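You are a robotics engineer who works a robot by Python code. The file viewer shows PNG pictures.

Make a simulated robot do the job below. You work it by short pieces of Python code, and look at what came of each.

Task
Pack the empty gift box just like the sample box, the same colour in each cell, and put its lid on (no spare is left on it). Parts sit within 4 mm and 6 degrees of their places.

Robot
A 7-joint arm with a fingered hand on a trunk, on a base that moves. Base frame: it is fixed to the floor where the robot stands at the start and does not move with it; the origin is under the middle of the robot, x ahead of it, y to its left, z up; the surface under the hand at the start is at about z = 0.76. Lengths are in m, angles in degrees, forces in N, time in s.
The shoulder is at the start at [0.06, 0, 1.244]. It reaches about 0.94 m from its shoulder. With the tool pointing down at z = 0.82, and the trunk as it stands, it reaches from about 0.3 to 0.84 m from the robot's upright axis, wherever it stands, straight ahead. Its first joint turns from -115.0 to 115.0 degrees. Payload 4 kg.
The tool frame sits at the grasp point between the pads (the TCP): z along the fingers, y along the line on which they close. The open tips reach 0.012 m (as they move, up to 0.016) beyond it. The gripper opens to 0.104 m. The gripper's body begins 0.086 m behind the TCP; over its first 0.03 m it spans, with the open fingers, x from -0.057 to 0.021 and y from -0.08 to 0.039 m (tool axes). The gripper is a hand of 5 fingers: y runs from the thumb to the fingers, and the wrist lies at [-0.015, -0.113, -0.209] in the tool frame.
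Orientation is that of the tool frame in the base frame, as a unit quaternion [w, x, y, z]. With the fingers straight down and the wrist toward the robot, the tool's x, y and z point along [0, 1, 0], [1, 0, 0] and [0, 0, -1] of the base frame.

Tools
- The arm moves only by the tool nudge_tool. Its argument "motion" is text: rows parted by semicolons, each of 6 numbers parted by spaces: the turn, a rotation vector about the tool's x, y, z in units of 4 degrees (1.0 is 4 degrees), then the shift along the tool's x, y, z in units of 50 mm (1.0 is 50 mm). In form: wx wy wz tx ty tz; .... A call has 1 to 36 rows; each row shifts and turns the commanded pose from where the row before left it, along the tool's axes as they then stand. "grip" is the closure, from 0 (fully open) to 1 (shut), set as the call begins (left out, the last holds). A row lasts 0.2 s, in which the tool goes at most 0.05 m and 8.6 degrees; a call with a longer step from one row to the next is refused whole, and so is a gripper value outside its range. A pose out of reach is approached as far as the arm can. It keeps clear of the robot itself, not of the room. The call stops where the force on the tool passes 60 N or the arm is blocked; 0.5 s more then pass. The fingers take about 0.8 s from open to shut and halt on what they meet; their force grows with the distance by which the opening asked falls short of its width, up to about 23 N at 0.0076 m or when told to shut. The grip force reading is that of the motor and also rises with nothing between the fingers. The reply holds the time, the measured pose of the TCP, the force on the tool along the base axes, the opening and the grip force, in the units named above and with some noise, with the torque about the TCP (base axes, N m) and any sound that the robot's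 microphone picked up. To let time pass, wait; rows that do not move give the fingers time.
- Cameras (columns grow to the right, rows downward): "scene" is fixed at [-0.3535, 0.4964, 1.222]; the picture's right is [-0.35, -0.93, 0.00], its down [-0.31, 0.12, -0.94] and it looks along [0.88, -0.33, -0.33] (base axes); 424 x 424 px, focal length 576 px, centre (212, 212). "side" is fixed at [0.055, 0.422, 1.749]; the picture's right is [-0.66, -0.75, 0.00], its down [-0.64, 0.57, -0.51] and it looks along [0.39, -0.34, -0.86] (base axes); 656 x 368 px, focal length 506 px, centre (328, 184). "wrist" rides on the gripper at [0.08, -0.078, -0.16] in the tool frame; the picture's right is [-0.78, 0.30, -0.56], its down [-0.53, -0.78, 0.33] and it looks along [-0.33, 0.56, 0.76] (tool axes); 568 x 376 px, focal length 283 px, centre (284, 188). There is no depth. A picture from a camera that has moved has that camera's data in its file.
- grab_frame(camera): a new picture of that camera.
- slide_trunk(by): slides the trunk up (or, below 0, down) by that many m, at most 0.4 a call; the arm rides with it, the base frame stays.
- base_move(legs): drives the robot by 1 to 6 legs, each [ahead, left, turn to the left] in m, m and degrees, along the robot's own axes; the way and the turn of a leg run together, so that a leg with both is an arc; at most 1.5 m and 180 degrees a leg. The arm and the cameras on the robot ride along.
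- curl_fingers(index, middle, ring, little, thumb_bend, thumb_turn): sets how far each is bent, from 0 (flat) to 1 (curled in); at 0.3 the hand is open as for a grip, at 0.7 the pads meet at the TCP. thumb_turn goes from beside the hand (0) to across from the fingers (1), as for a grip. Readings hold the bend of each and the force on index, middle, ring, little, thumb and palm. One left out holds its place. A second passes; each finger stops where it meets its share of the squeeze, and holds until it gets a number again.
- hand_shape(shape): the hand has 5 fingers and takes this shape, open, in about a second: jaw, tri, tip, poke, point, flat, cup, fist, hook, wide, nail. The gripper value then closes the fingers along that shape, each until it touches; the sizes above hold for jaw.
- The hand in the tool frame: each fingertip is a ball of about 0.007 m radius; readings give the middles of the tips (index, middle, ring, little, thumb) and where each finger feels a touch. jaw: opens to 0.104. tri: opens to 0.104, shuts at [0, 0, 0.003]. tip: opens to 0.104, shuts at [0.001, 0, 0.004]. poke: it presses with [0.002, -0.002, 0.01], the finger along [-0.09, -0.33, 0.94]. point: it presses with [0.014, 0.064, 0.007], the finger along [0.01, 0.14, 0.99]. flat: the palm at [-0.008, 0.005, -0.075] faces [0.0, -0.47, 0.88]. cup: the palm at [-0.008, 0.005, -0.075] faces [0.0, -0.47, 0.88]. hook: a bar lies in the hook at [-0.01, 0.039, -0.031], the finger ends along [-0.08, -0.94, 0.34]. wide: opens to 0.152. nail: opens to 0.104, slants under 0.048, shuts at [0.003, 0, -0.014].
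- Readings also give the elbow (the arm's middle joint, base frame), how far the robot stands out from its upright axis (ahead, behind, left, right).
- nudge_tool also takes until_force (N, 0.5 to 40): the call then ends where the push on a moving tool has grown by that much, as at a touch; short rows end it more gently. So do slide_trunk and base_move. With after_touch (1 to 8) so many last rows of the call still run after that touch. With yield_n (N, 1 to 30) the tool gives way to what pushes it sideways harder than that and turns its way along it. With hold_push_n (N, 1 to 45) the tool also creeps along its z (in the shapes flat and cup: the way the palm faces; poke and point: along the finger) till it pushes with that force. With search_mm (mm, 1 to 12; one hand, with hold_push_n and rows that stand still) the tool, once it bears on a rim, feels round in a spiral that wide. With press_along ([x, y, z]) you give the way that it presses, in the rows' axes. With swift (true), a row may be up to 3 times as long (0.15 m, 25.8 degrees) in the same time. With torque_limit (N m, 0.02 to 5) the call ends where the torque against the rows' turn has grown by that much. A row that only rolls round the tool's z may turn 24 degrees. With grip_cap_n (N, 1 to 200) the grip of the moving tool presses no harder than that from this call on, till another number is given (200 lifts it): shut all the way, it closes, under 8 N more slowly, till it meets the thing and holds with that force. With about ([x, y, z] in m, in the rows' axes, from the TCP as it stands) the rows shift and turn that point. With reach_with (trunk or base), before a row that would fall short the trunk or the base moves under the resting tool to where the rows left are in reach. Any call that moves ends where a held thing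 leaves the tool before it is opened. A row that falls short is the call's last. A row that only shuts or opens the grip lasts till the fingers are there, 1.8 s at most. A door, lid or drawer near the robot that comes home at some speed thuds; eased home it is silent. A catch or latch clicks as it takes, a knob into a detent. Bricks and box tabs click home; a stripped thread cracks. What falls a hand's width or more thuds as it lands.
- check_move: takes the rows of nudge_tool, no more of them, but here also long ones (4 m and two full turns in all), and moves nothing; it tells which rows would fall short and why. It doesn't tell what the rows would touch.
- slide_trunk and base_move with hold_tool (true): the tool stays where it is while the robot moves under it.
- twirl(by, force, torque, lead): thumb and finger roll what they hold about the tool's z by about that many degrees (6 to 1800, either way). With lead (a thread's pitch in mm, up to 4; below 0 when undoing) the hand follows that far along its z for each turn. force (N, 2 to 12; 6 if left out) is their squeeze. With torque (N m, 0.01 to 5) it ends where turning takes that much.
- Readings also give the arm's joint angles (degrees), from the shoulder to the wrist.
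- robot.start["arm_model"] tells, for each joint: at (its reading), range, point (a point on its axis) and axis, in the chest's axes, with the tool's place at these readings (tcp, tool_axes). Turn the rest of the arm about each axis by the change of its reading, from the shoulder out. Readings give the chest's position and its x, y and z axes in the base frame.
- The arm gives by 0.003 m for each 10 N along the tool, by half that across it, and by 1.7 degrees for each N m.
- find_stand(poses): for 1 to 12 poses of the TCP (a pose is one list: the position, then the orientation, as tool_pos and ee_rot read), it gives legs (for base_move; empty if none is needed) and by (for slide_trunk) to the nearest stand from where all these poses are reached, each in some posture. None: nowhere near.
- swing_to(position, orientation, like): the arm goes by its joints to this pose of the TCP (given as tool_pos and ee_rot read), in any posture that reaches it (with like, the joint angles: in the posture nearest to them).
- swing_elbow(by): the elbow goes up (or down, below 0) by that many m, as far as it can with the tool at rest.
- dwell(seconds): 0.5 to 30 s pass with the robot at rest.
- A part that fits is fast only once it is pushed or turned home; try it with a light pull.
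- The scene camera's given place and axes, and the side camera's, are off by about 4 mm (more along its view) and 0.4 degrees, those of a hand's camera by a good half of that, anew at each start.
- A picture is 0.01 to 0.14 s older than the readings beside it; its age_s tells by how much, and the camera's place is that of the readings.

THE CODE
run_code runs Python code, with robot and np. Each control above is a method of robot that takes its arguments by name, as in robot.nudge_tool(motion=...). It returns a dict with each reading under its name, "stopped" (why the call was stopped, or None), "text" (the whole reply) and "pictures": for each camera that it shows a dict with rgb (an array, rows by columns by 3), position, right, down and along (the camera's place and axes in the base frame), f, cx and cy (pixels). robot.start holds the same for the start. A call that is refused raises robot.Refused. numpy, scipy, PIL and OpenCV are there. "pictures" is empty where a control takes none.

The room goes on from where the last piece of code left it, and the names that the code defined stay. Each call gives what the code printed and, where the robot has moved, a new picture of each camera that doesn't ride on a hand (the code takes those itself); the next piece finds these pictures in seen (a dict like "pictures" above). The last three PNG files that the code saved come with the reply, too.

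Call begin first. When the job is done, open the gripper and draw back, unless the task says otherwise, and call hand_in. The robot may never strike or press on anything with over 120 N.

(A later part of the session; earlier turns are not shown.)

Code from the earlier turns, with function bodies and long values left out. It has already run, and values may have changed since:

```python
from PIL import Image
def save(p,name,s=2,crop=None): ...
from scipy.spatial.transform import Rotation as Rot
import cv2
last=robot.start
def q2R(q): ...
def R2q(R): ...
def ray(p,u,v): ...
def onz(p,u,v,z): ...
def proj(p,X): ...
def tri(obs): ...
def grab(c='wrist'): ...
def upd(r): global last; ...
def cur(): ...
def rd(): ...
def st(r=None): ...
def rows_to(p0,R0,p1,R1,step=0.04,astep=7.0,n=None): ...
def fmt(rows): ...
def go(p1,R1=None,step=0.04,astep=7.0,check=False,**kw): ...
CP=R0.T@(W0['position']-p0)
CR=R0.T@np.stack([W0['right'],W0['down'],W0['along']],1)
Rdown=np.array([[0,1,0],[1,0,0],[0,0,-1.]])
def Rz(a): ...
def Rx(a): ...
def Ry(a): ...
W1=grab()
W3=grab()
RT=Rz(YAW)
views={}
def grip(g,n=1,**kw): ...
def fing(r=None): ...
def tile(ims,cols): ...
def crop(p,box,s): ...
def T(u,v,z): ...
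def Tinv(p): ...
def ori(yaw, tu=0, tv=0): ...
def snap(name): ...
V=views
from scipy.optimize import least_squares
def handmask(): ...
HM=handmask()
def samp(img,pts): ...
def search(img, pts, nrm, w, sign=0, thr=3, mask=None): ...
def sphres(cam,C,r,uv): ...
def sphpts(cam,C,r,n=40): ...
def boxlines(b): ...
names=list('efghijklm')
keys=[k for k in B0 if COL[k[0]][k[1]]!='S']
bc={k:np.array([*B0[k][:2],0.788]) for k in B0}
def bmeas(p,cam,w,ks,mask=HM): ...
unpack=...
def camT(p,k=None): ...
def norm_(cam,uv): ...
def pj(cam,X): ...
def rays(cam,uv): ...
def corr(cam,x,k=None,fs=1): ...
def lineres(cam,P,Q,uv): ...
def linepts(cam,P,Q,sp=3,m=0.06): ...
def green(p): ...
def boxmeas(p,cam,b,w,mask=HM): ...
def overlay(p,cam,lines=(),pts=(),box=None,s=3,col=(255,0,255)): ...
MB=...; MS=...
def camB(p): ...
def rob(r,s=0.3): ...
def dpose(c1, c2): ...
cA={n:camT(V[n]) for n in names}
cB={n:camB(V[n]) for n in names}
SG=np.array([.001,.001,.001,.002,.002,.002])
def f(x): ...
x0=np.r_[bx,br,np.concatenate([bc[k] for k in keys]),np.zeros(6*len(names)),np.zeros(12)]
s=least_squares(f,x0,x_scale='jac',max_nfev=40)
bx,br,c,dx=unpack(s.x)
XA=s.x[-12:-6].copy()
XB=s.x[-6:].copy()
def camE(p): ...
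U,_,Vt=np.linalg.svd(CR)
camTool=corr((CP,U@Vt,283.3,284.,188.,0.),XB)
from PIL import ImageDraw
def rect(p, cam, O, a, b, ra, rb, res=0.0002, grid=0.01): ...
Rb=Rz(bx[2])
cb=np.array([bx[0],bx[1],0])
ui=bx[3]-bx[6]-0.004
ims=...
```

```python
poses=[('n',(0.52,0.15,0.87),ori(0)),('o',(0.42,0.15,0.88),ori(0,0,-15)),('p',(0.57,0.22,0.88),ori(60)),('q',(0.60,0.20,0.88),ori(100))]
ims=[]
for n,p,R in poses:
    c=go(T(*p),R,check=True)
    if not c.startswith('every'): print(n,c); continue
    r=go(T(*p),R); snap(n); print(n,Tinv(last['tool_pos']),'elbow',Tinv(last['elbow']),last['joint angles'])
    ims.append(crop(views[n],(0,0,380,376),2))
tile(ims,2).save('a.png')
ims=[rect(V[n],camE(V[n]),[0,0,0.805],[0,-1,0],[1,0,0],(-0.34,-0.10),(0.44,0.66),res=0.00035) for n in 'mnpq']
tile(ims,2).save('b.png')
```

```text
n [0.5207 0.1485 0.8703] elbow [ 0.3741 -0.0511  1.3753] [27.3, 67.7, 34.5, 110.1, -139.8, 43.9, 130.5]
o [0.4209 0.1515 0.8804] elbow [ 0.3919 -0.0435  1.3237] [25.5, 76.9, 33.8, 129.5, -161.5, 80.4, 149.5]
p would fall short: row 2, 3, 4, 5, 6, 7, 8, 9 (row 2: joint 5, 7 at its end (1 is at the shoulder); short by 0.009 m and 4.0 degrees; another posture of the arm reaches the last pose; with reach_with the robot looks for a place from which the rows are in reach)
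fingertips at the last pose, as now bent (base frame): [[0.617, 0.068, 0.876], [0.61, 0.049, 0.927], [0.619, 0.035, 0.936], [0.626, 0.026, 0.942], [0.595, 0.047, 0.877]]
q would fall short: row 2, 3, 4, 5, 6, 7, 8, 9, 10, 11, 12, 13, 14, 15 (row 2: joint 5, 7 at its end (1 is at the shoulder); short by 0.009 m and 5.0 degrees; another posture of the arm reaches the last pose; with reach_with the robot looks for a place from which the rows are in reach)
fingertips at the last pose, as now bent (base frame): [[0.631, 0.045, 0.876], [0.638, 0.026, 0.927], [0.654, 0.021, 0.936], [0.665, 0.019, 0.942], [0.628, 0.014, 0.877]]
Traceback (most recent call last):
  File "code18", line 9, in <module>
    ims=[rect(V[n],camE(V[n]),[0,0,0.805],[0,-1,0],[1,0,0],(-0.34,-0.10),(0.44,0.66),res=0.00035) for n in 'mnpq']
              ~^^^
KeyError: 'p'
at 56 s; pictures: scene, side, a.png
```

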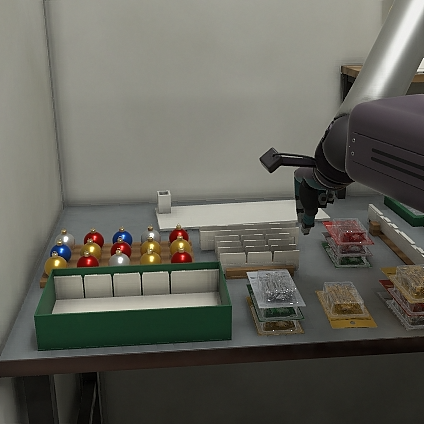

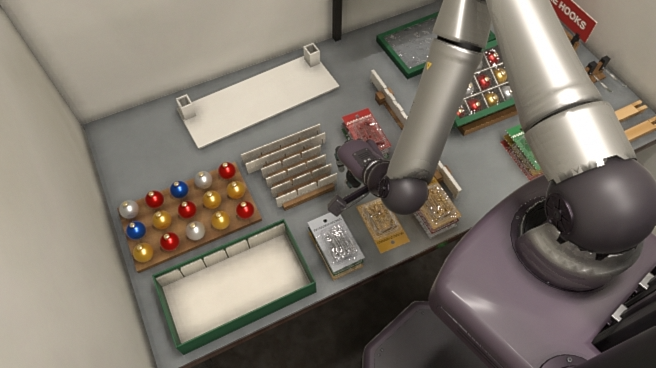

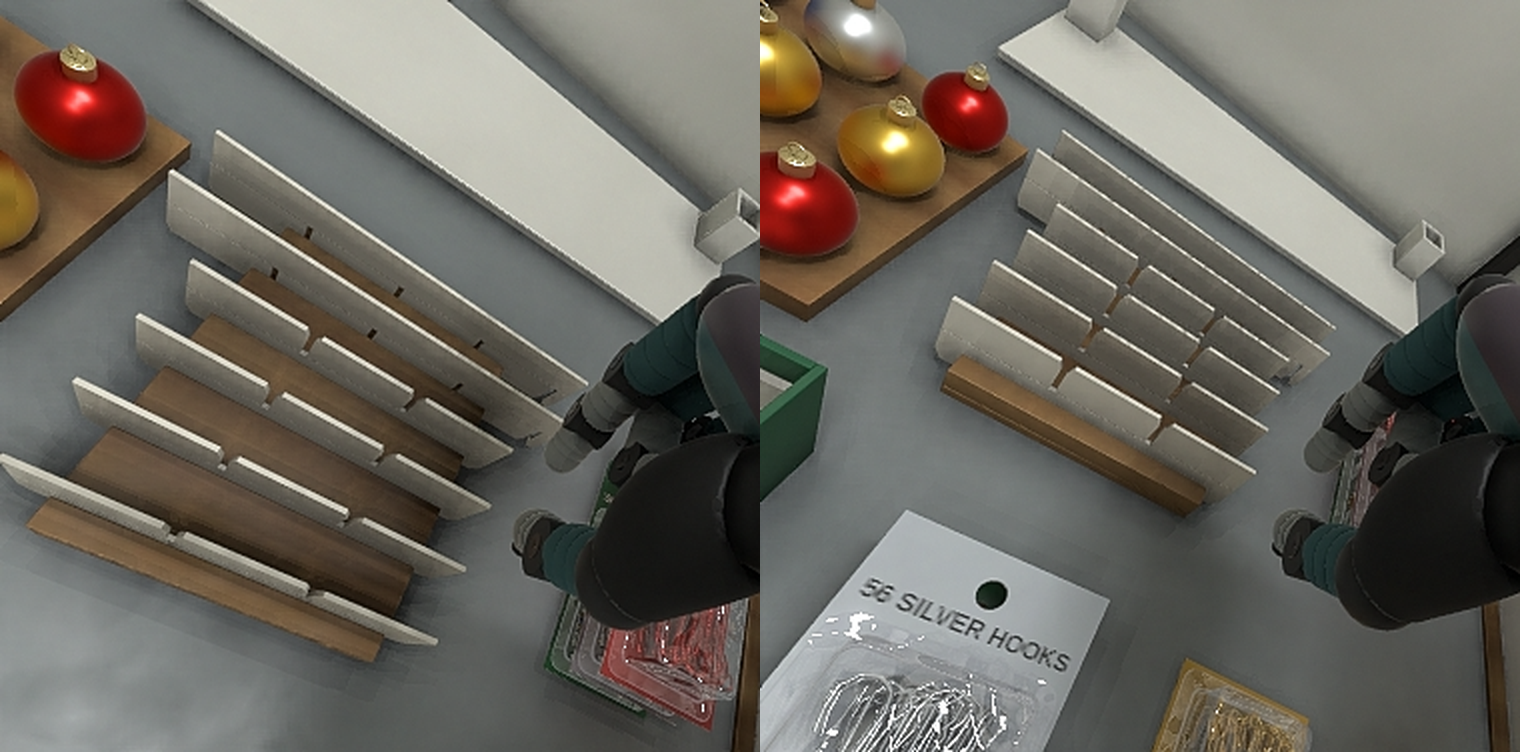

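```python
def sgo(p,R,**kw):
    c=go(T(*p),R,check=True)
    if not c.startswith('every'):
        print('NOT REACHABLE',p,c); raise Exception('unreach')
    r=go(T(*p),R,**kw); return r
def here():
    p,R=cur(); e=Rot.from_matrix(RT.T@R@Rdown.T).as_euler('zyx',degrees=True)
    print('at',Tinv(p),'yaw,tv,tu',e.round(1),'J',last['joint angles'],'elb',Tinv(last['elbow']).round(2),'F',last['wrist_force'],'w',last['gripper_width'],'gf',last['gripper_force'],last['stopped'] or '')
sgo((0.52,0.18,0.92),ori(0)); here()
for n,p,R in poses[2:]:
    sgo(p,R); snap(n); here()
tile([crop(views[n],(0,0,380,376),2) for n in 'pq'],2).save('a.png')
ims=[rect(V[n],camE(V[n]),[0,0,0.805],[0,-1,0],[1,0,0],(-0.34,-0.10),(0.44,0.66),res=0.00035) for n in 'mnpq']
tile(ims,2).save('b.png')
```

```text
at [0.5195 0.1799 0.9205] yaw,tv,tu [-0.4 -0.1  0.1] J [26.0, 61.6, 39.9, 111.7, -128.5, 44.7, 123.8] elb [ 0.36 -0.04  1.41] F [0.0, -0.6, -0.1] w 0.0154 gf 0.0 
at [0.5693 0.2194 0.8789] yaw,tv,tu [60.2 -0.3 -0.3] J [25.0, 68.6, 29.4, 89.0, -141.7, -7.9, 79.9] elb [ 0.38 -0.04  1.37] F [0.2, 0.5, -0.2] w 0.0154 gf 0.0 
at [0.5994 0.2001 0.88  ] yaw,tv,tu [99.9  0.   0.1] J [12.2, 73.7, 7.1, 62.5, -141.6, -53.9, 59.8] elb [0.39 0.04 1.34] F [-0.7, -1.2, 0.0] w 0.0154 gf 0.1
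at 63 s; pictures: scene, side, a.png, b.png
```

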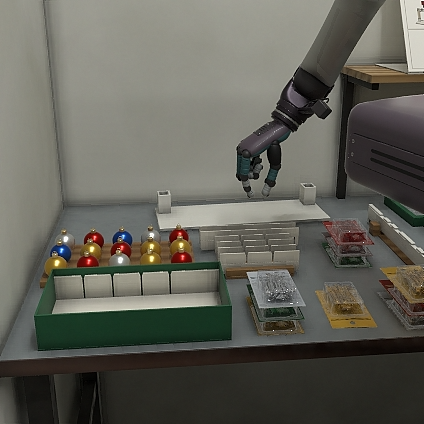

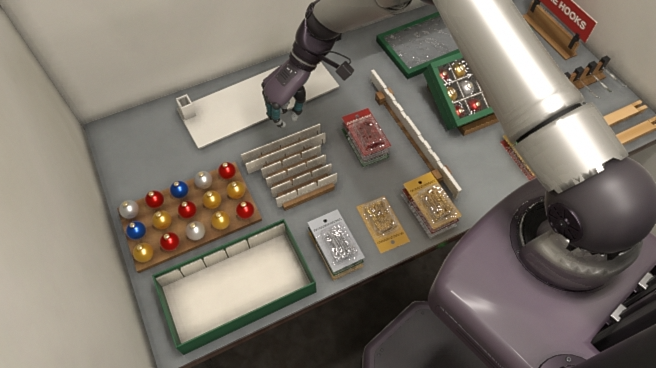

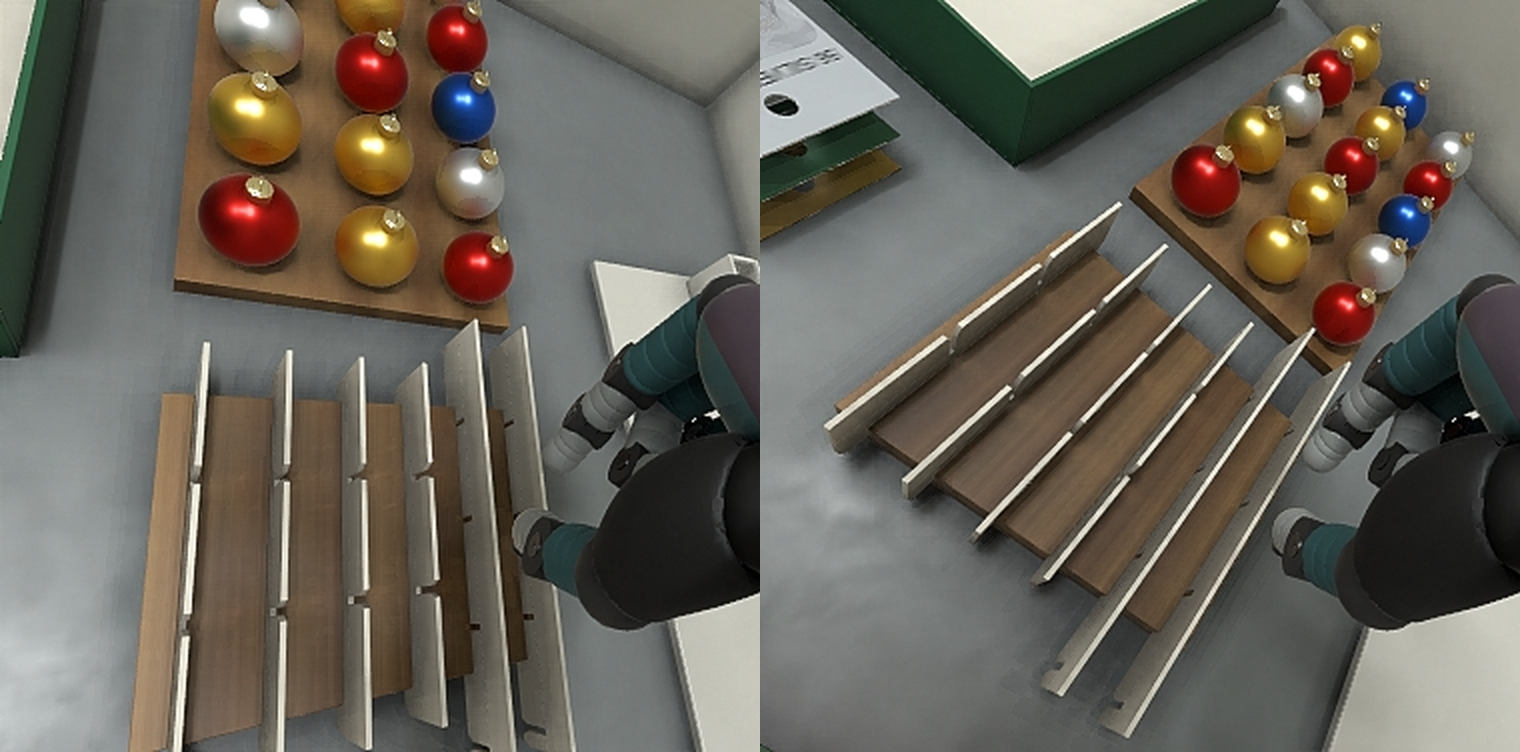

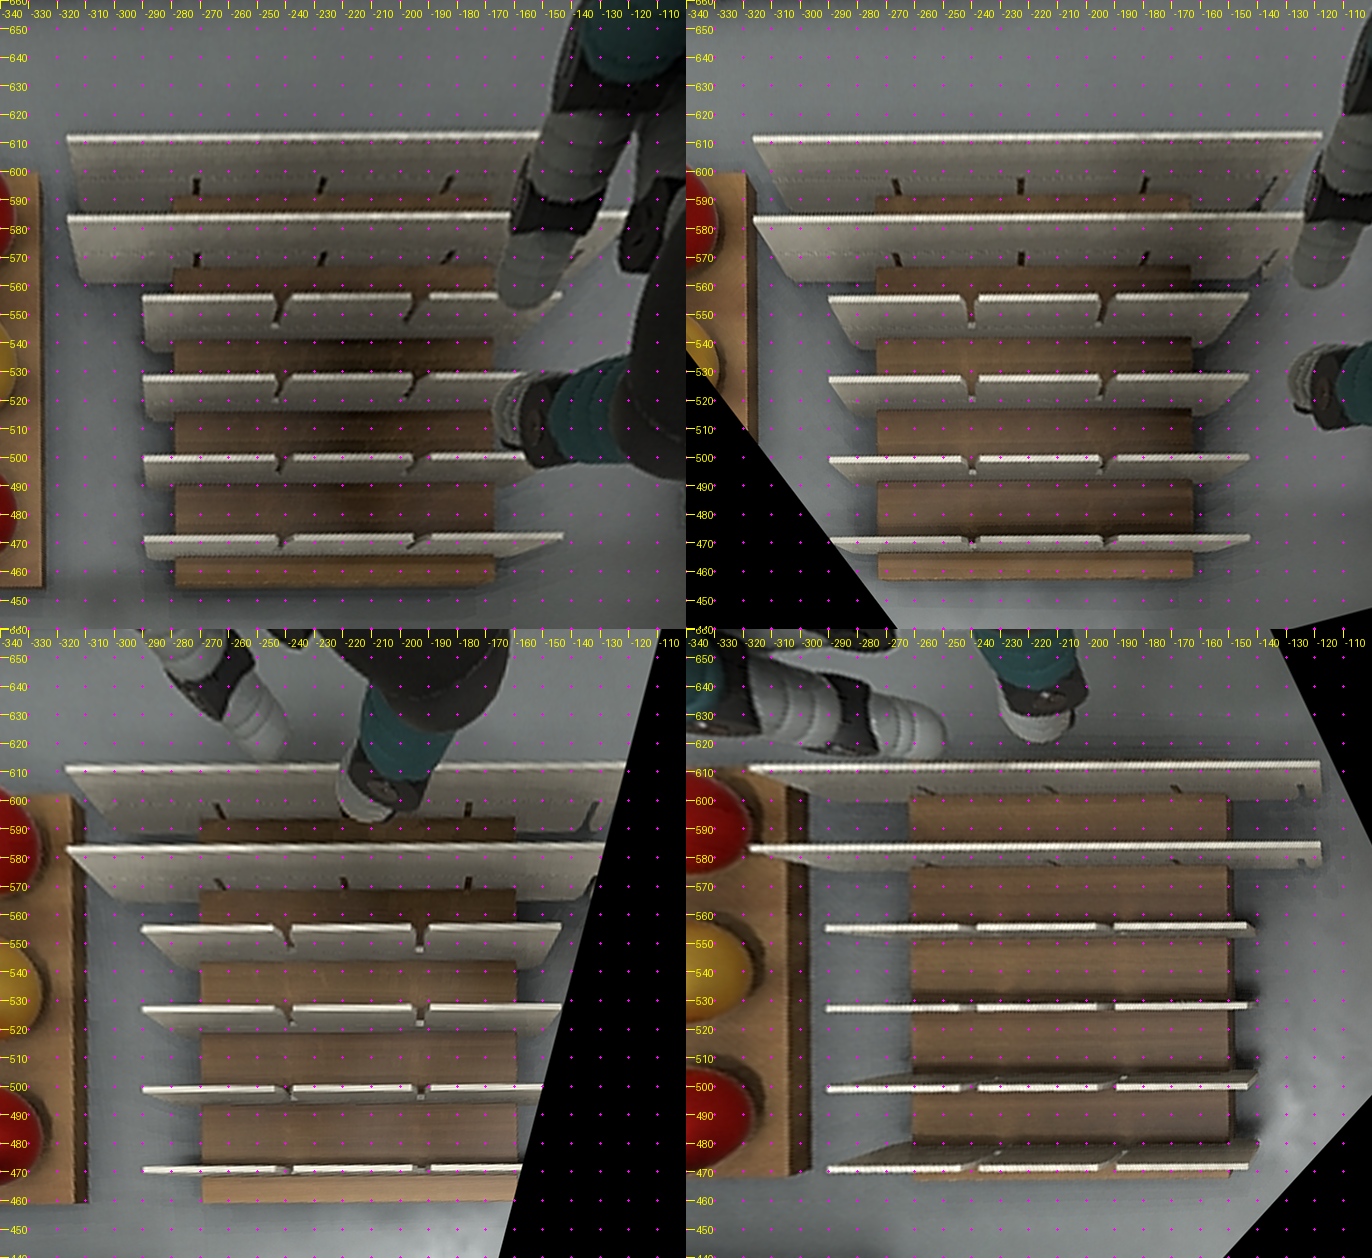

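```python
a_=Rb@[0,-1,0]
ims=[rect(V[n],camE(V[n]),np.array([u,0.2167,0]),a_,[0,0,1],(-0.11,0.11),(0.752,0.815),res=0.00018) for n,u in (('o',0.4705),('a',0.4705),('n',0.5825),('p',0.5825))]
tile(ims,1).save('a.png')
# sample box rectified
print(tri([(W1,67/5+60,485/5+60),(W3,38/4,490/4+30)]),tri([(W1,592/5+60,95/5+60),(W3,622/4,87/4+30)]))
```

```text
(array([ 0.3875, -0.2824,  0.8442]), [[0.0, -0.1], [-0.0, 0.2]]) (array([ 0.5187, -0.3218,  0.9084]), [[-0.5, 0.4], [0.6, -0.5]])
at 63 s; pictures: a.png
```

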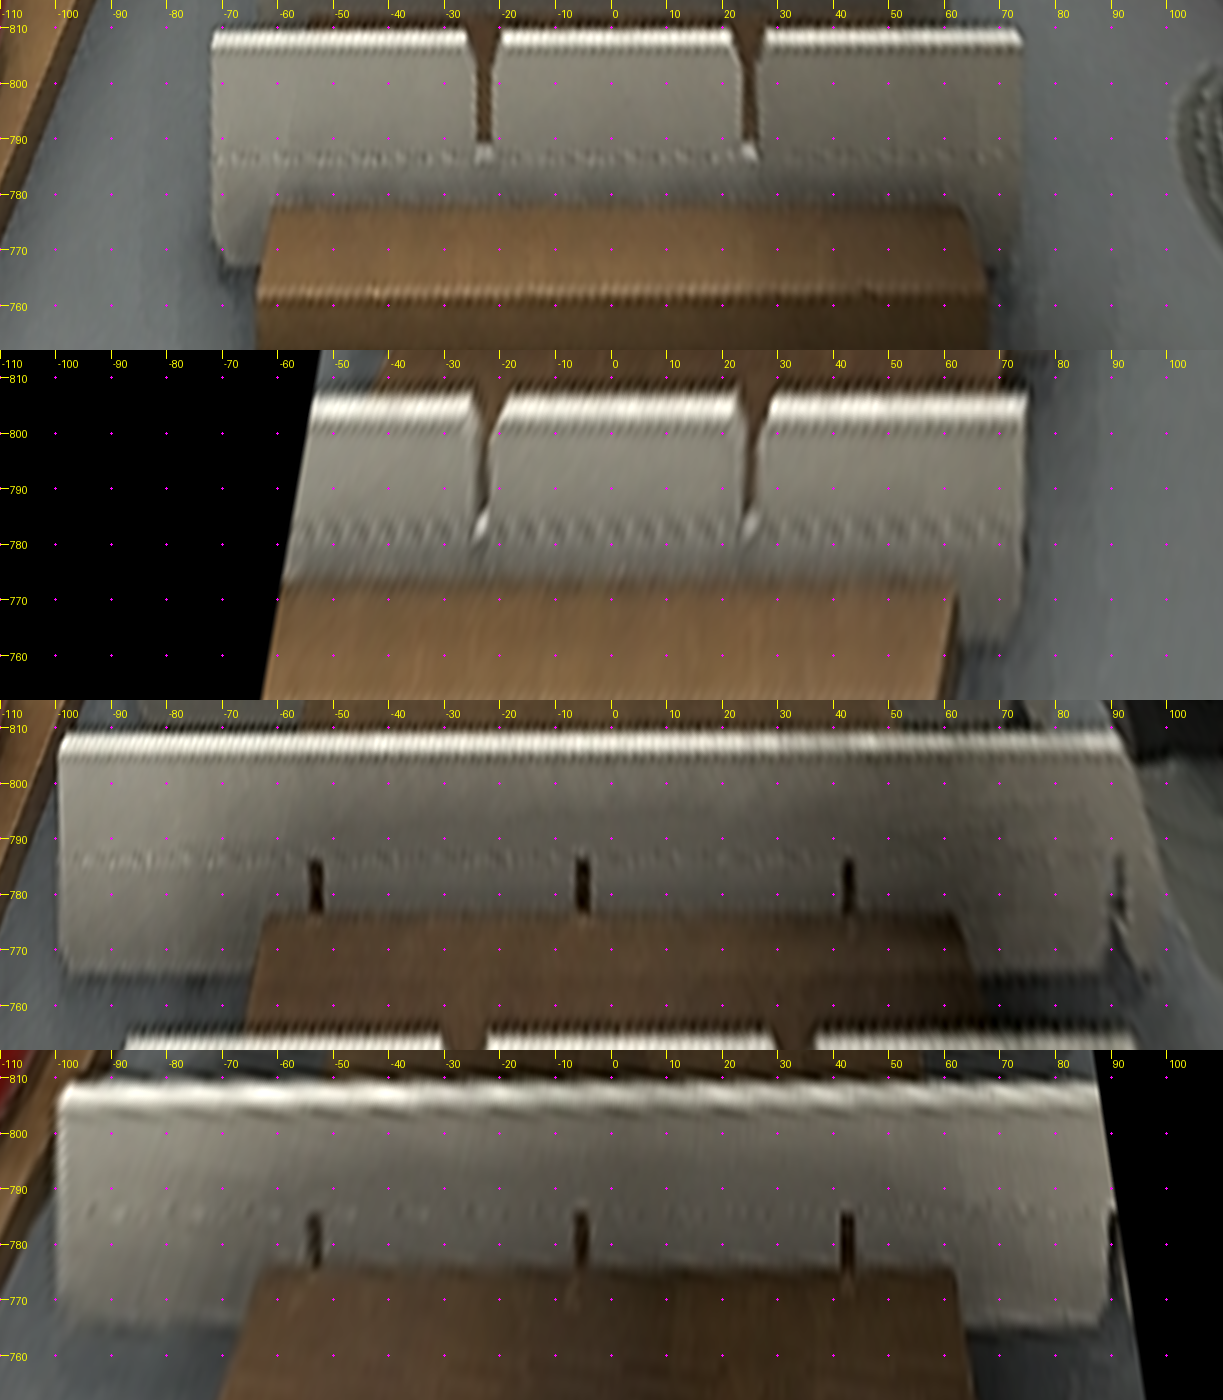

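```python
# box params: cu,cv,yaw,hu,hv,ztop,wall,zfloor,zliner, ui, v0, sw
def boxlines(b):
    cu,cv,yw,hu,hv,zt,t,zf,zl,ui,v0,sw=b; c_,s_=np.cos(np.radians(yw)),np.sin(np.radians(yw)); R=np.array([[c_,-s_,0],[s_,c_,0],[0,0,1]]); c=np.array([cu,cv,0])
    W=lambda x,y,z:c+R@np.array([x,y,z])
    L={}
    for s in (1,-1):
        L['ou',s]=(W(s*hu,-hv,zt),W(s*hu,hv,zt),R@[s,0,0])
        L['ov',s]=(W(-hu,s*hv,zt),W(hu,s*hv,zt),R@[0,s,0])
        L['iv',s]=(W(-hu+.01,s*(hv-t),zt),W(hu-.01,s*(hv-t),zt),R@[0,s,0])
        L['fv',s]=(W(-hu+.02,s*(hv-t),zf),W(hu-.02,s*(hv-t),zf),R@[0,s,0])
        L['lu',s]=(W(s*(hu-t),-hv+.01,zl),W(s*(hu-t),hv-.01,zl),R@[s,0,0])
        for i in range(4):
            for e in (1,-1):
                v=v0-0.048*i+e*sw/2
                L['sl',s,i,e]=(W(s*ui,v,zf+.003),W(s*ui,v,zl-.006),R@[s,0,0],R@[0,e,0])
    return L
def boxmeas(p,cam,b,w,mask=HM,slots=True,skip=()):
    M=[];img=green(p)
    for k,l in boxlines(b).items():
        if k[0] in skip or k in skip: continue
        P,Q,n=l[:3]
        side=(cam[0]-P)@n; im=img; sp=3; ww=w
        if k[0] in('ou','ov'):
            if side>-0.01: continue
            dirn=n
        elif k[0]=='iv':
            if side<0.01: continue
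            dirn=-n; im=p['gr']
        elif k[0] in('fv','lu'):
            if side>-0.03: continue
            dirn=-n; im=p['gr']
        elif k[0]=='sl':
            # only the edge on the camera's side (it hides the slot), or both when seen square on
            lat=(cam[0]-P)@l[3]
            if not slots or side>-0.06 or lat<-0.01 or lat>-side*1.2: continue
            dirn=l[3]; im=p['gr']; sp=1.5; ww=min(w,2)
        pts,nr=linepts(cam,P,Q,sp)
        if len(pts)==0: continue
        m=(P+Q)/2; sg=np.sign((pj(cam,m+dirn*1e-3)-pj(cam,m))@nr[len(nr)//2])
        o,ok=search(im,pts,nr,ww,sg,10,mask)
        if ok.sum()>4: M.append((k,o[ok]))
    return M
bx=np.r_[bx[:9],0.0712,0.0888,0.003]
names=list('efghijklmnopq')
for n in 'nopq': V[n]['cam']=camE(V[n])
cA={n:camT(V[n]) for n in names}; cB={n:camB(V[n]) for n in names}
dx={n:dpose(cA[n],V[n]['cam']) for n in names}
def unpack(x):
    b=x[:12];r=x[12];c={k:x[13+3*i:16+3*i] for i,k in enumerate(keys)};o=13+3*len(keys)
    return b,r,c,{n:x[o+6*i:o+6*i+6] for i,n in enumerate(names)}
for w in (2.5,1.5):
    MB={n:(boxmeas(V[n],V[n]['cam'],bx,w) if n in 'efghijk' else []) for n in names}
    MS={n:bmeas(V[n],V[n]['cam'],w,keys) for n in names}
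    def f(x):
        b,r,c,d=unpack(x);L=boxlines(b);out=[]
        for n in names:
            cam=corr(cA[n],d[n])
            out+=[rob(lineres(cam,L[k][0],L[k][1],uv))/0.8 for k,uv in MB[n]]+[rob(sphres(cam,c[k],r,uv))/0.8 for k,uv in MS[n]]
            out+=[dpose(corr(cA[n],x[-12:-6]),cam)/SG,dpose(corr(cB[n],x[-6:]),cam)/SG]
        for y in (x[-12:-6],x[-6:]): out+=[y[:3]/[0.003,0.003,0.005],y[3:]/0.005]
        return np.concatenate(out)
    x0=np.r_[bx,br,np.concatenate([bc[k] for k in keys]),np.concatenate([dx[n] for n in names]),XA,XB]
    s=least_squares(f,x0,x_scale='jac',max_nfev=15)
    bx,br,c,dx=unpack(s.x);bc.update(c);XA=s.x[-12:-6].copy();XB=s.x[-6:].copy()
    for n in names: V[n]['cam']=corr(cA[n],dx[n])
    print(bx,br,XA,XB,np.median(np.abs(s.fun)))
for n in names:
    e=dpose(camE(V[n]),V[n]['cam']); print(n,e[:3]*1000,np.degrees(e[3:]))
camTool=corr((CP,U@Vt,283.3,284.,188.,0.),XB); print(camTool[0])
for k in keys: print(k,bc[k])
```

```text
[0.3356 0.4334 0.3751 0.0772 0.1401 0.8175 0.0031 0.7632 0.8049 0.0711 0.0899 0.0026] 0.0194999368395696 [-0.0011 -0.001   0.0037  0.0035  0.0037 -0.0025] [-0.0009 -0.0006  0.0033  0.0022  0.0051 -0.0033] 0.1990632857763172
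[0.3356 0.4333 0.373  0.0771 0.14   0.8175 0.0031 0.7633 0.805  0.0711 0.09   0.0026] 0.019492091070396685 [-0.0012 -0.0009  0.0039  0.0035  0.0038 -0.0024] [-0.0011 -0.0006  0.0034  0.0022  0.0052 -0.0032] 0.19800193736507155
e [-0.2468  0.4529 -0.28  ] [-0.0069  0.0472  0.0154]
f [-0.3171  0.0486 -0.3012] [-0.0201 -0.0241 -0.0174]
g [ 0.579  -0.2488 -0.1259] [ 0.0497  0.0654 -0.0387]
h [ 0.1199  0.392  -0.1419] [-0.0237  0.049  -0.0171]
i [ 0.3703 -0.7118  0.1864] [-0.0417 -0.0465  0.0354]
j [-0.0724 -0.434   0.3659] [0.031  0.0189 0.0542]
k [-0.5751  0.2753  0.583 ] [ 0.0479 -0.0157  0.0056]
l [ 0.4059  0.1428 -0.1875] [ 0.014   0.0032 -0.0295]
m [ 0.1254  0.2488 -0.0524] [-0.0037  0.0015 -0.0154]
n [ 0.0545 -0.031  -0.0668] [ 0.0032 -0.0001  0.0027]
o [-0.3882  0.0122 -0.049 ] [-0.0101 -0.0321 -0.013 ]
p [-0.0164  0.0114  0.0667] [-0.0033 -0.0003  0.0188]
q [-0.1641 -0.2407  0.1506] [-0.0096 -0.025  -0.0267]
[ 0.0811 -0.0757 -0.1577]
(0, 0) [0.4824 0.5807 0.7889]
(0, 1) [0.4836 0.5252 0.7878]
(0, 3) [0.4838 0.4131 0.7883]
(0, 4) [0.4846 0.357  0.7881]
(1, 0) [0.539  0.5814 0.7881]
(1, 1) [0.539  0.5253 0.7886]
(1, 2) [0.5397 0.4694 0.7875]
(1, 3) [0.5399 0.4134 0.7882]
(1, 4) [0.5403 0.3574 0.7883]
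(2, 1) [0.5955 0.5258 0.7877]
(2, 2) [0.5956 0.4699 0.7881]
(2, 4) [0.5965 0.3581 0.7878]
at 63 s; pictures: none, as the robot has not moved
```

```python
def grabavg(c,n=4):
    ps=[grab(c) for _ in range(n)]; p=dict(ps[-1]); p['rgb']=np.mean([q['rgb'].astype(float) for q in ps],0).round().astype(np.uint8)
    p['same']=bool((ps[0]['rgb']==ps[-1]['rgb']).all()); return p
FC={};FP={}
for c in ('scene','side'):
    p=grabavg(c,6); FP[c]=p; print(p['same']); c0=camT(p); d=np.zeros(6)
    for w in (4,3,2,1.5,1.5):
        cam=corr(c0,d); mb=boxmeas(p,cam,bx,w,None,slots=w<2); ms=bmeas(p,cam,w,keys,None); L=boxlines(bx)
        def f(x):
            cam=corr(c0,x)
            return np.concatenate([rob(lineres(cam,L[k][0],L[k][1],uv))/0.8 for k,uv in mb]+[rob(sphres(cam,bc[k],br,uv))/0.8 for k,uv in ms]+[x[:3]/[.004,.004,.008],x[3:]/0.007])
        s=least_squares(f,d,x_scale='jac'); d=s.x
    print(c,d[:3]*1000,np.degrees(d[3:]),np.median(np.abs(s.fun)))
    FC[c]=corr(c0,d)
    overlay(p,FC[c],[L[k][:2] for k,_ in mb],[],(10,200,310,370) if c=='scene' else (100,130,350,368),5).save(c+'.png')
```

```text
False
scene [-3.6073 -5.4516  1.1972] [-0.3885 -0.0778  0.2686] 0.319223801793343
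False
side [ 0.8361 -1.6469  2.9477] [ 0.2471 -0.0893  0.0412] 0.3545886234845401
at 63 s; pictures: scene.png, side.png
```

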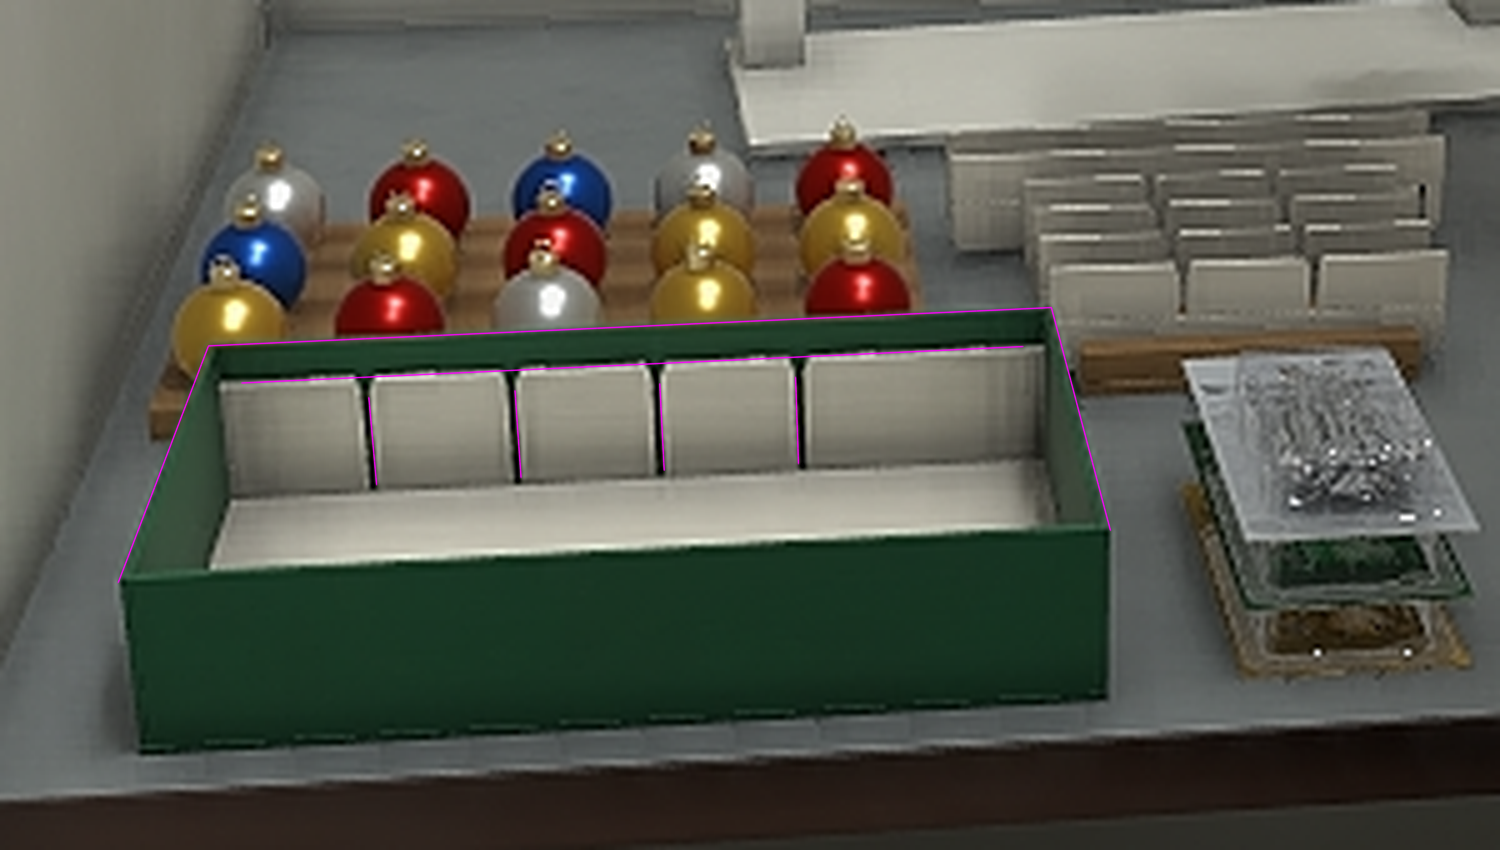

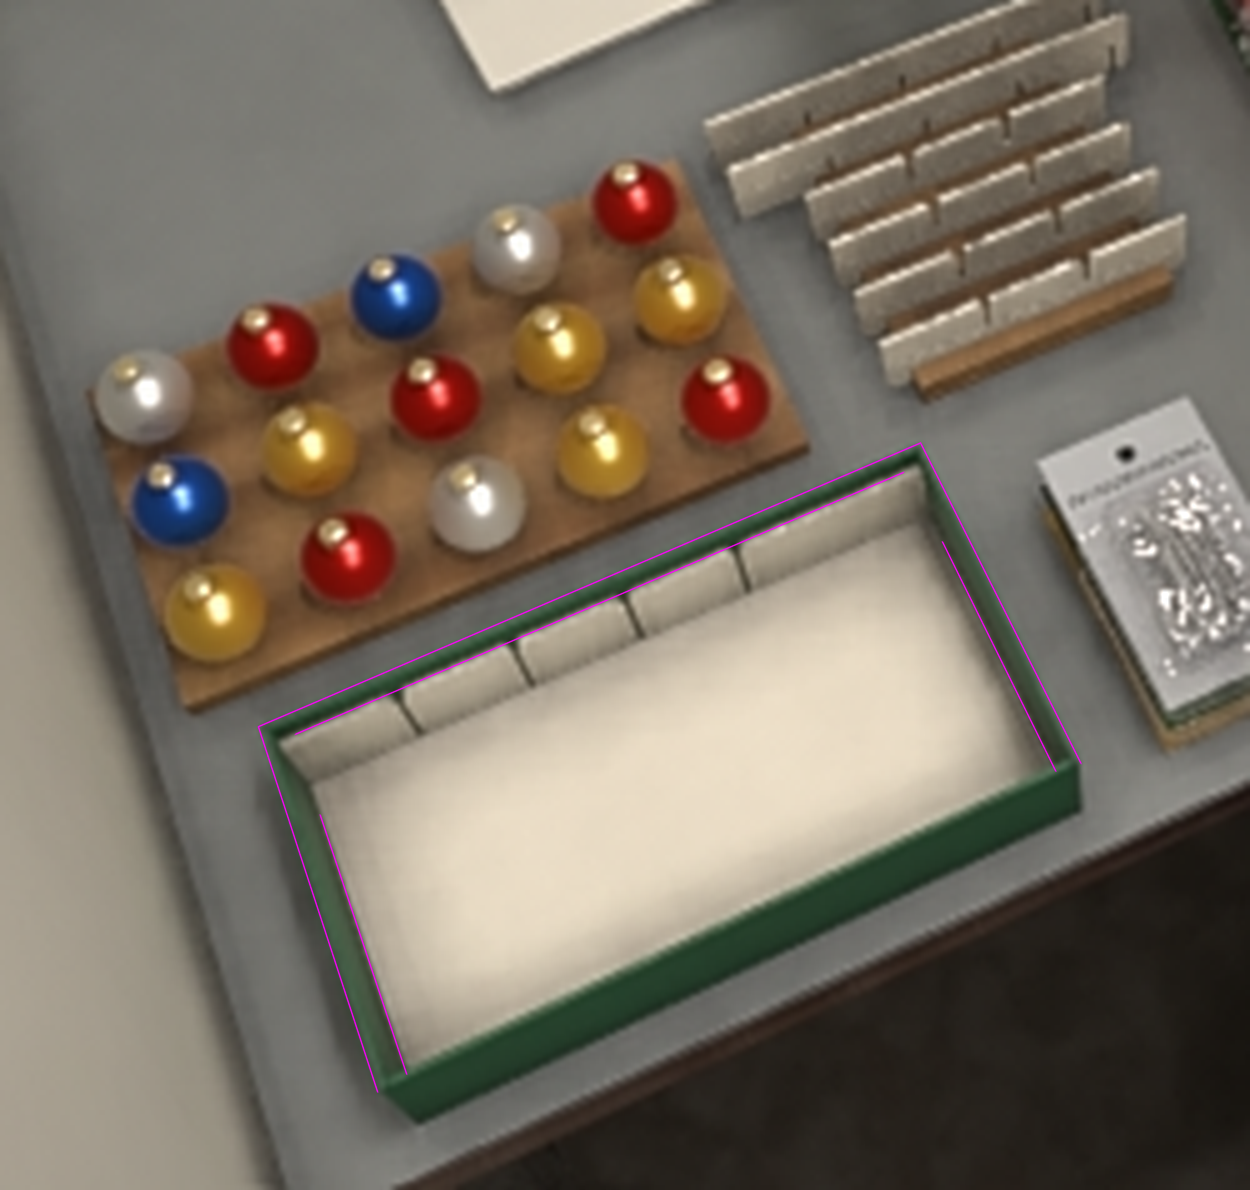

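```python
def plate_edges(hl,th,h,kind):
    # part frame: origin top centre, x along, y thickness, z up. returns list (P,Q,n1,n2,name)
    E=[];X,Y,Z=np.eye(3)
    if kind=='short':
        tops=[(-hl,-.028),(-.020,.020),(.028,hl)]; bots=[(-hl+.003,hl-.003)]; sl=[(.024,-.006,-.018),(-.024,-.006,-.018)]
    else: # long: +x is the left end (table +v)
        xs=[LS0-0.048*i for i in range(4)]
        tops=[(-hl,hl)]; bots=[(xs[0]+.004,hl-.003)]+[(xs[i+1]+.004,xs[i]-.004) for i in range(3)]; sl=[(x,-.022,-.034) for x in xs]
    for s in (1,-1):
        y=s*th/2
        for a,b in tops: E.append((np.array([a,y,0]),np.array([b,y,0]),s*Y,Z,'top'))
        for a,b in bots: E.append((np.array([a,y,-h]),np.array([b,y,-h]),s*Y,-Z,'bot'))
        for e in (1,-1):
            E.append((np.array([e*hl,y,0]),np.array([e*hl,y,-h+.006]),s*Y,e*X,'end'))
            for x,z0,z1 in sl: E.append((np.array([x+e*.00135,y,z0]),np.array([x+e*.00135,y,z1]),s*Y,-e*X,'slot'))
    return E
LS0=0.0532
def pose6(x,P0): return P0[0]+x[:3], Rot.from_rotvec(x[3:6]).as_matrix()@P0[1]
def plate_meas(p,cam,P,E,w,mask,use=('top','bot','end'),thr=8):
    green(p); M=[]; o=P[1].T@(cam[0]-P[0])
    for i,(A,B,n1,n2,nm) in enumerate(E):
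        if nm not in use: continue
        if ((o-A)@n1)*((o-A)@n2)>=0: continue
        pts,nr=linepts(cam,P[0]+P[1]@A,P[0]+P[1]@B,2,0.08)
        if len(pts)==0: continue
        uv,ok=search(p['col'],pts,nr,w,0,thr,mask)
        if ok.sum()>3: M.append((i,uv[ok]))
    return M
def plate_lines(P,E): return [(P[0]+P[1]@e[0],P[0]+P[1]@e[1]) for e in E]
Rrack=Rz(90.37)
rack={}
for i in range(6):
    kind='short' if i<4 else 'long'; hl=0.0733 if i<4 else 0.0995
    P0=(np.array([0.4715+0.028*i,0.2167,0.805]),Rrack); x=np.r_[np.zeros(6),hl,0.002]
    for w in (2,1.2):
        E=plate_edges(x[6],x[7],0.04,kind); P=pose6(x,P0)
        Ms={n:plate_meas(V[n],V[n]['cam'],P,E,w,HM,('top','end')) for n in 'mnopq'}
        def f(x):
            E=plate_edges(x[6],x[7],0.04,kind); Ls=plate_lines(pose6(x,P0),E)
            return np.concatenate([rob(lineres(V[n]['cam'],*Ls[k],uv)) for n in Ms for k,uv in Ms[n]]+[x[:3]/0.003,x[3:6]/0.01])
        s=least_squares(f,x,x_scale='jac'); x=s.x
    rack[i]=pose6(x,P0); print(i,rack[i][0],np.degrees(x[3:6]),x[6:],np.median(np.abs(s.fun)))
```

```text
0 [0.4715 0.2163 0.8068] [-0.0555  0.1248  0.0317] [0.0728 0.0017] 0.10136532777653841
1 [0.4993 0.2163 0.807 ] [-0.0223  0.0582  0.0192] [0.073  0.0017] 0.10530905810601736
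2 [0.5272 0.2166 0.807 ] [-0.1557  0.1041 -0.0118] [0.073  0.0016] 0.10592819693727525
3 [0.5552 0.2167 0.8065] [ 0.0101 -0.0117  0.0647] [0.0729 0.0021] 0.1405760569747236
4 [0.5833 0.217  0.8064] [0.0186 0.0243 0.0568] [0.0989 0.002 ] 0.12201688166743511
5 [0.6115 0.2167 0.8043] [ 0.0949 -0.0104 -0.1269] [0.0992 0.0035] 0.17938834930680514
at 63 s; pictures: none, as the robot has not moved
```

```python
TY=0.37
sgo((0.55,0.21,0.90),ori(50)); sgo((0.4715,0.2165,0.88),ori(TY)); here()
upd(robot.hand_shape(shape='tri')); grip(0.91,4); fing()
sgo((0.4715,0.2165,0.825),ori(TY),step=0.015); here()
p=snap('t'); fing(); here()
def tips_lines(p,cam):
    pass
def tipsT():
    p0,R0=cur(); return np.array([Tinv(p0+R0@np.array(t)) for t in last['fingertips']])
print(tipsT())
cam=camE(p)
E=plate_edges(0.073,0.002,0.04,'short')
tp=np.concatenate([sphpts(camTool,np.array(last['fingertips'][i]),0.007,16)[0] for i in (0,1,4)])
overlay(p,cam,plate_lines(rack[0],E)+plate_lines(rack[1],E),tp,(120,120,400,376),5).save('a.png')
crop(grab('scene'),(200,150,330,290),8).save('b.png')
```

```text
at [0.4699 0.2156 0.8795] yaw,tv,tu [ 0.5  0.  -0. ] J [38.6, 91.3, 62.9, 114.2, -142.0, 73.3, 107.8] elb [ 0.38 -0.12  1.23] F [-0.5, 0.3, 0.5] w 0.0154 gf 0.1 
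tri w 0.0076 gf 0.0 bend [0.66, 0.66, 0.95, 0.96, 0.67, 1.0] ff [0.0, 0.0, 0.0, 0.0, 0.1, 0.0] 
  tips [[0.008, 0.0113, 0.004], [-0.0089, 0.0113, 0.0039], [-0.0248, -0.0071, -0.0555], [-0.0365, -0.0078, -0.0624], [-0.0001, -0.0134, 0.0027]]
at [0.4742 0.2167 0.8254] yaw,tv,tu [ 0.5 -0.  -0.2] J [37.0, 98.2, 57.6, 108.1, -149.4, 70.6, 109.7] elb [ 0.38 -0.11  1.2 ] F [0.6, 0.4, -0.9] w 0.0076 gf 0.0 
tri w 0.0076 gf 0.1 bend [0.66, 0.66, 0.95, 0.96, 0.67, 1.0] ff [0.0, 0.0, 0.0, 0.0, 0.0, 0.0] 
  tips [[0.008, 0.0113, 0.004], [-0.0089, 0.0113, 0.0039], [-0.0248, -0.0071, -0.0555], [-0.0365, -0.0078, -0.0624], [-0.0001, -0.0134, 0.0027]]
at [0.4739 0.2165 0.8253] yaw,tv,tu [ 0.5  0.  -0. ] J [37.0, 98.3, 57.6, 108.1, -149.4, 70.6, 109.7] elb [ 0.38 -0.11  1.2 ] F [-0.6, 0.4, -0.1] w 0.0076 gf 0.1 
[[0.4852 0.2246 0.8213]
 [0.4853 0.2077 0.8214]
 [0.467  0.1917 0.8808]
 [0.4664 0.18   0.8877]
 [0.4605 0.2163 0.8226]]
at 72 s; pictures: scene, side, a.png, b.png
```

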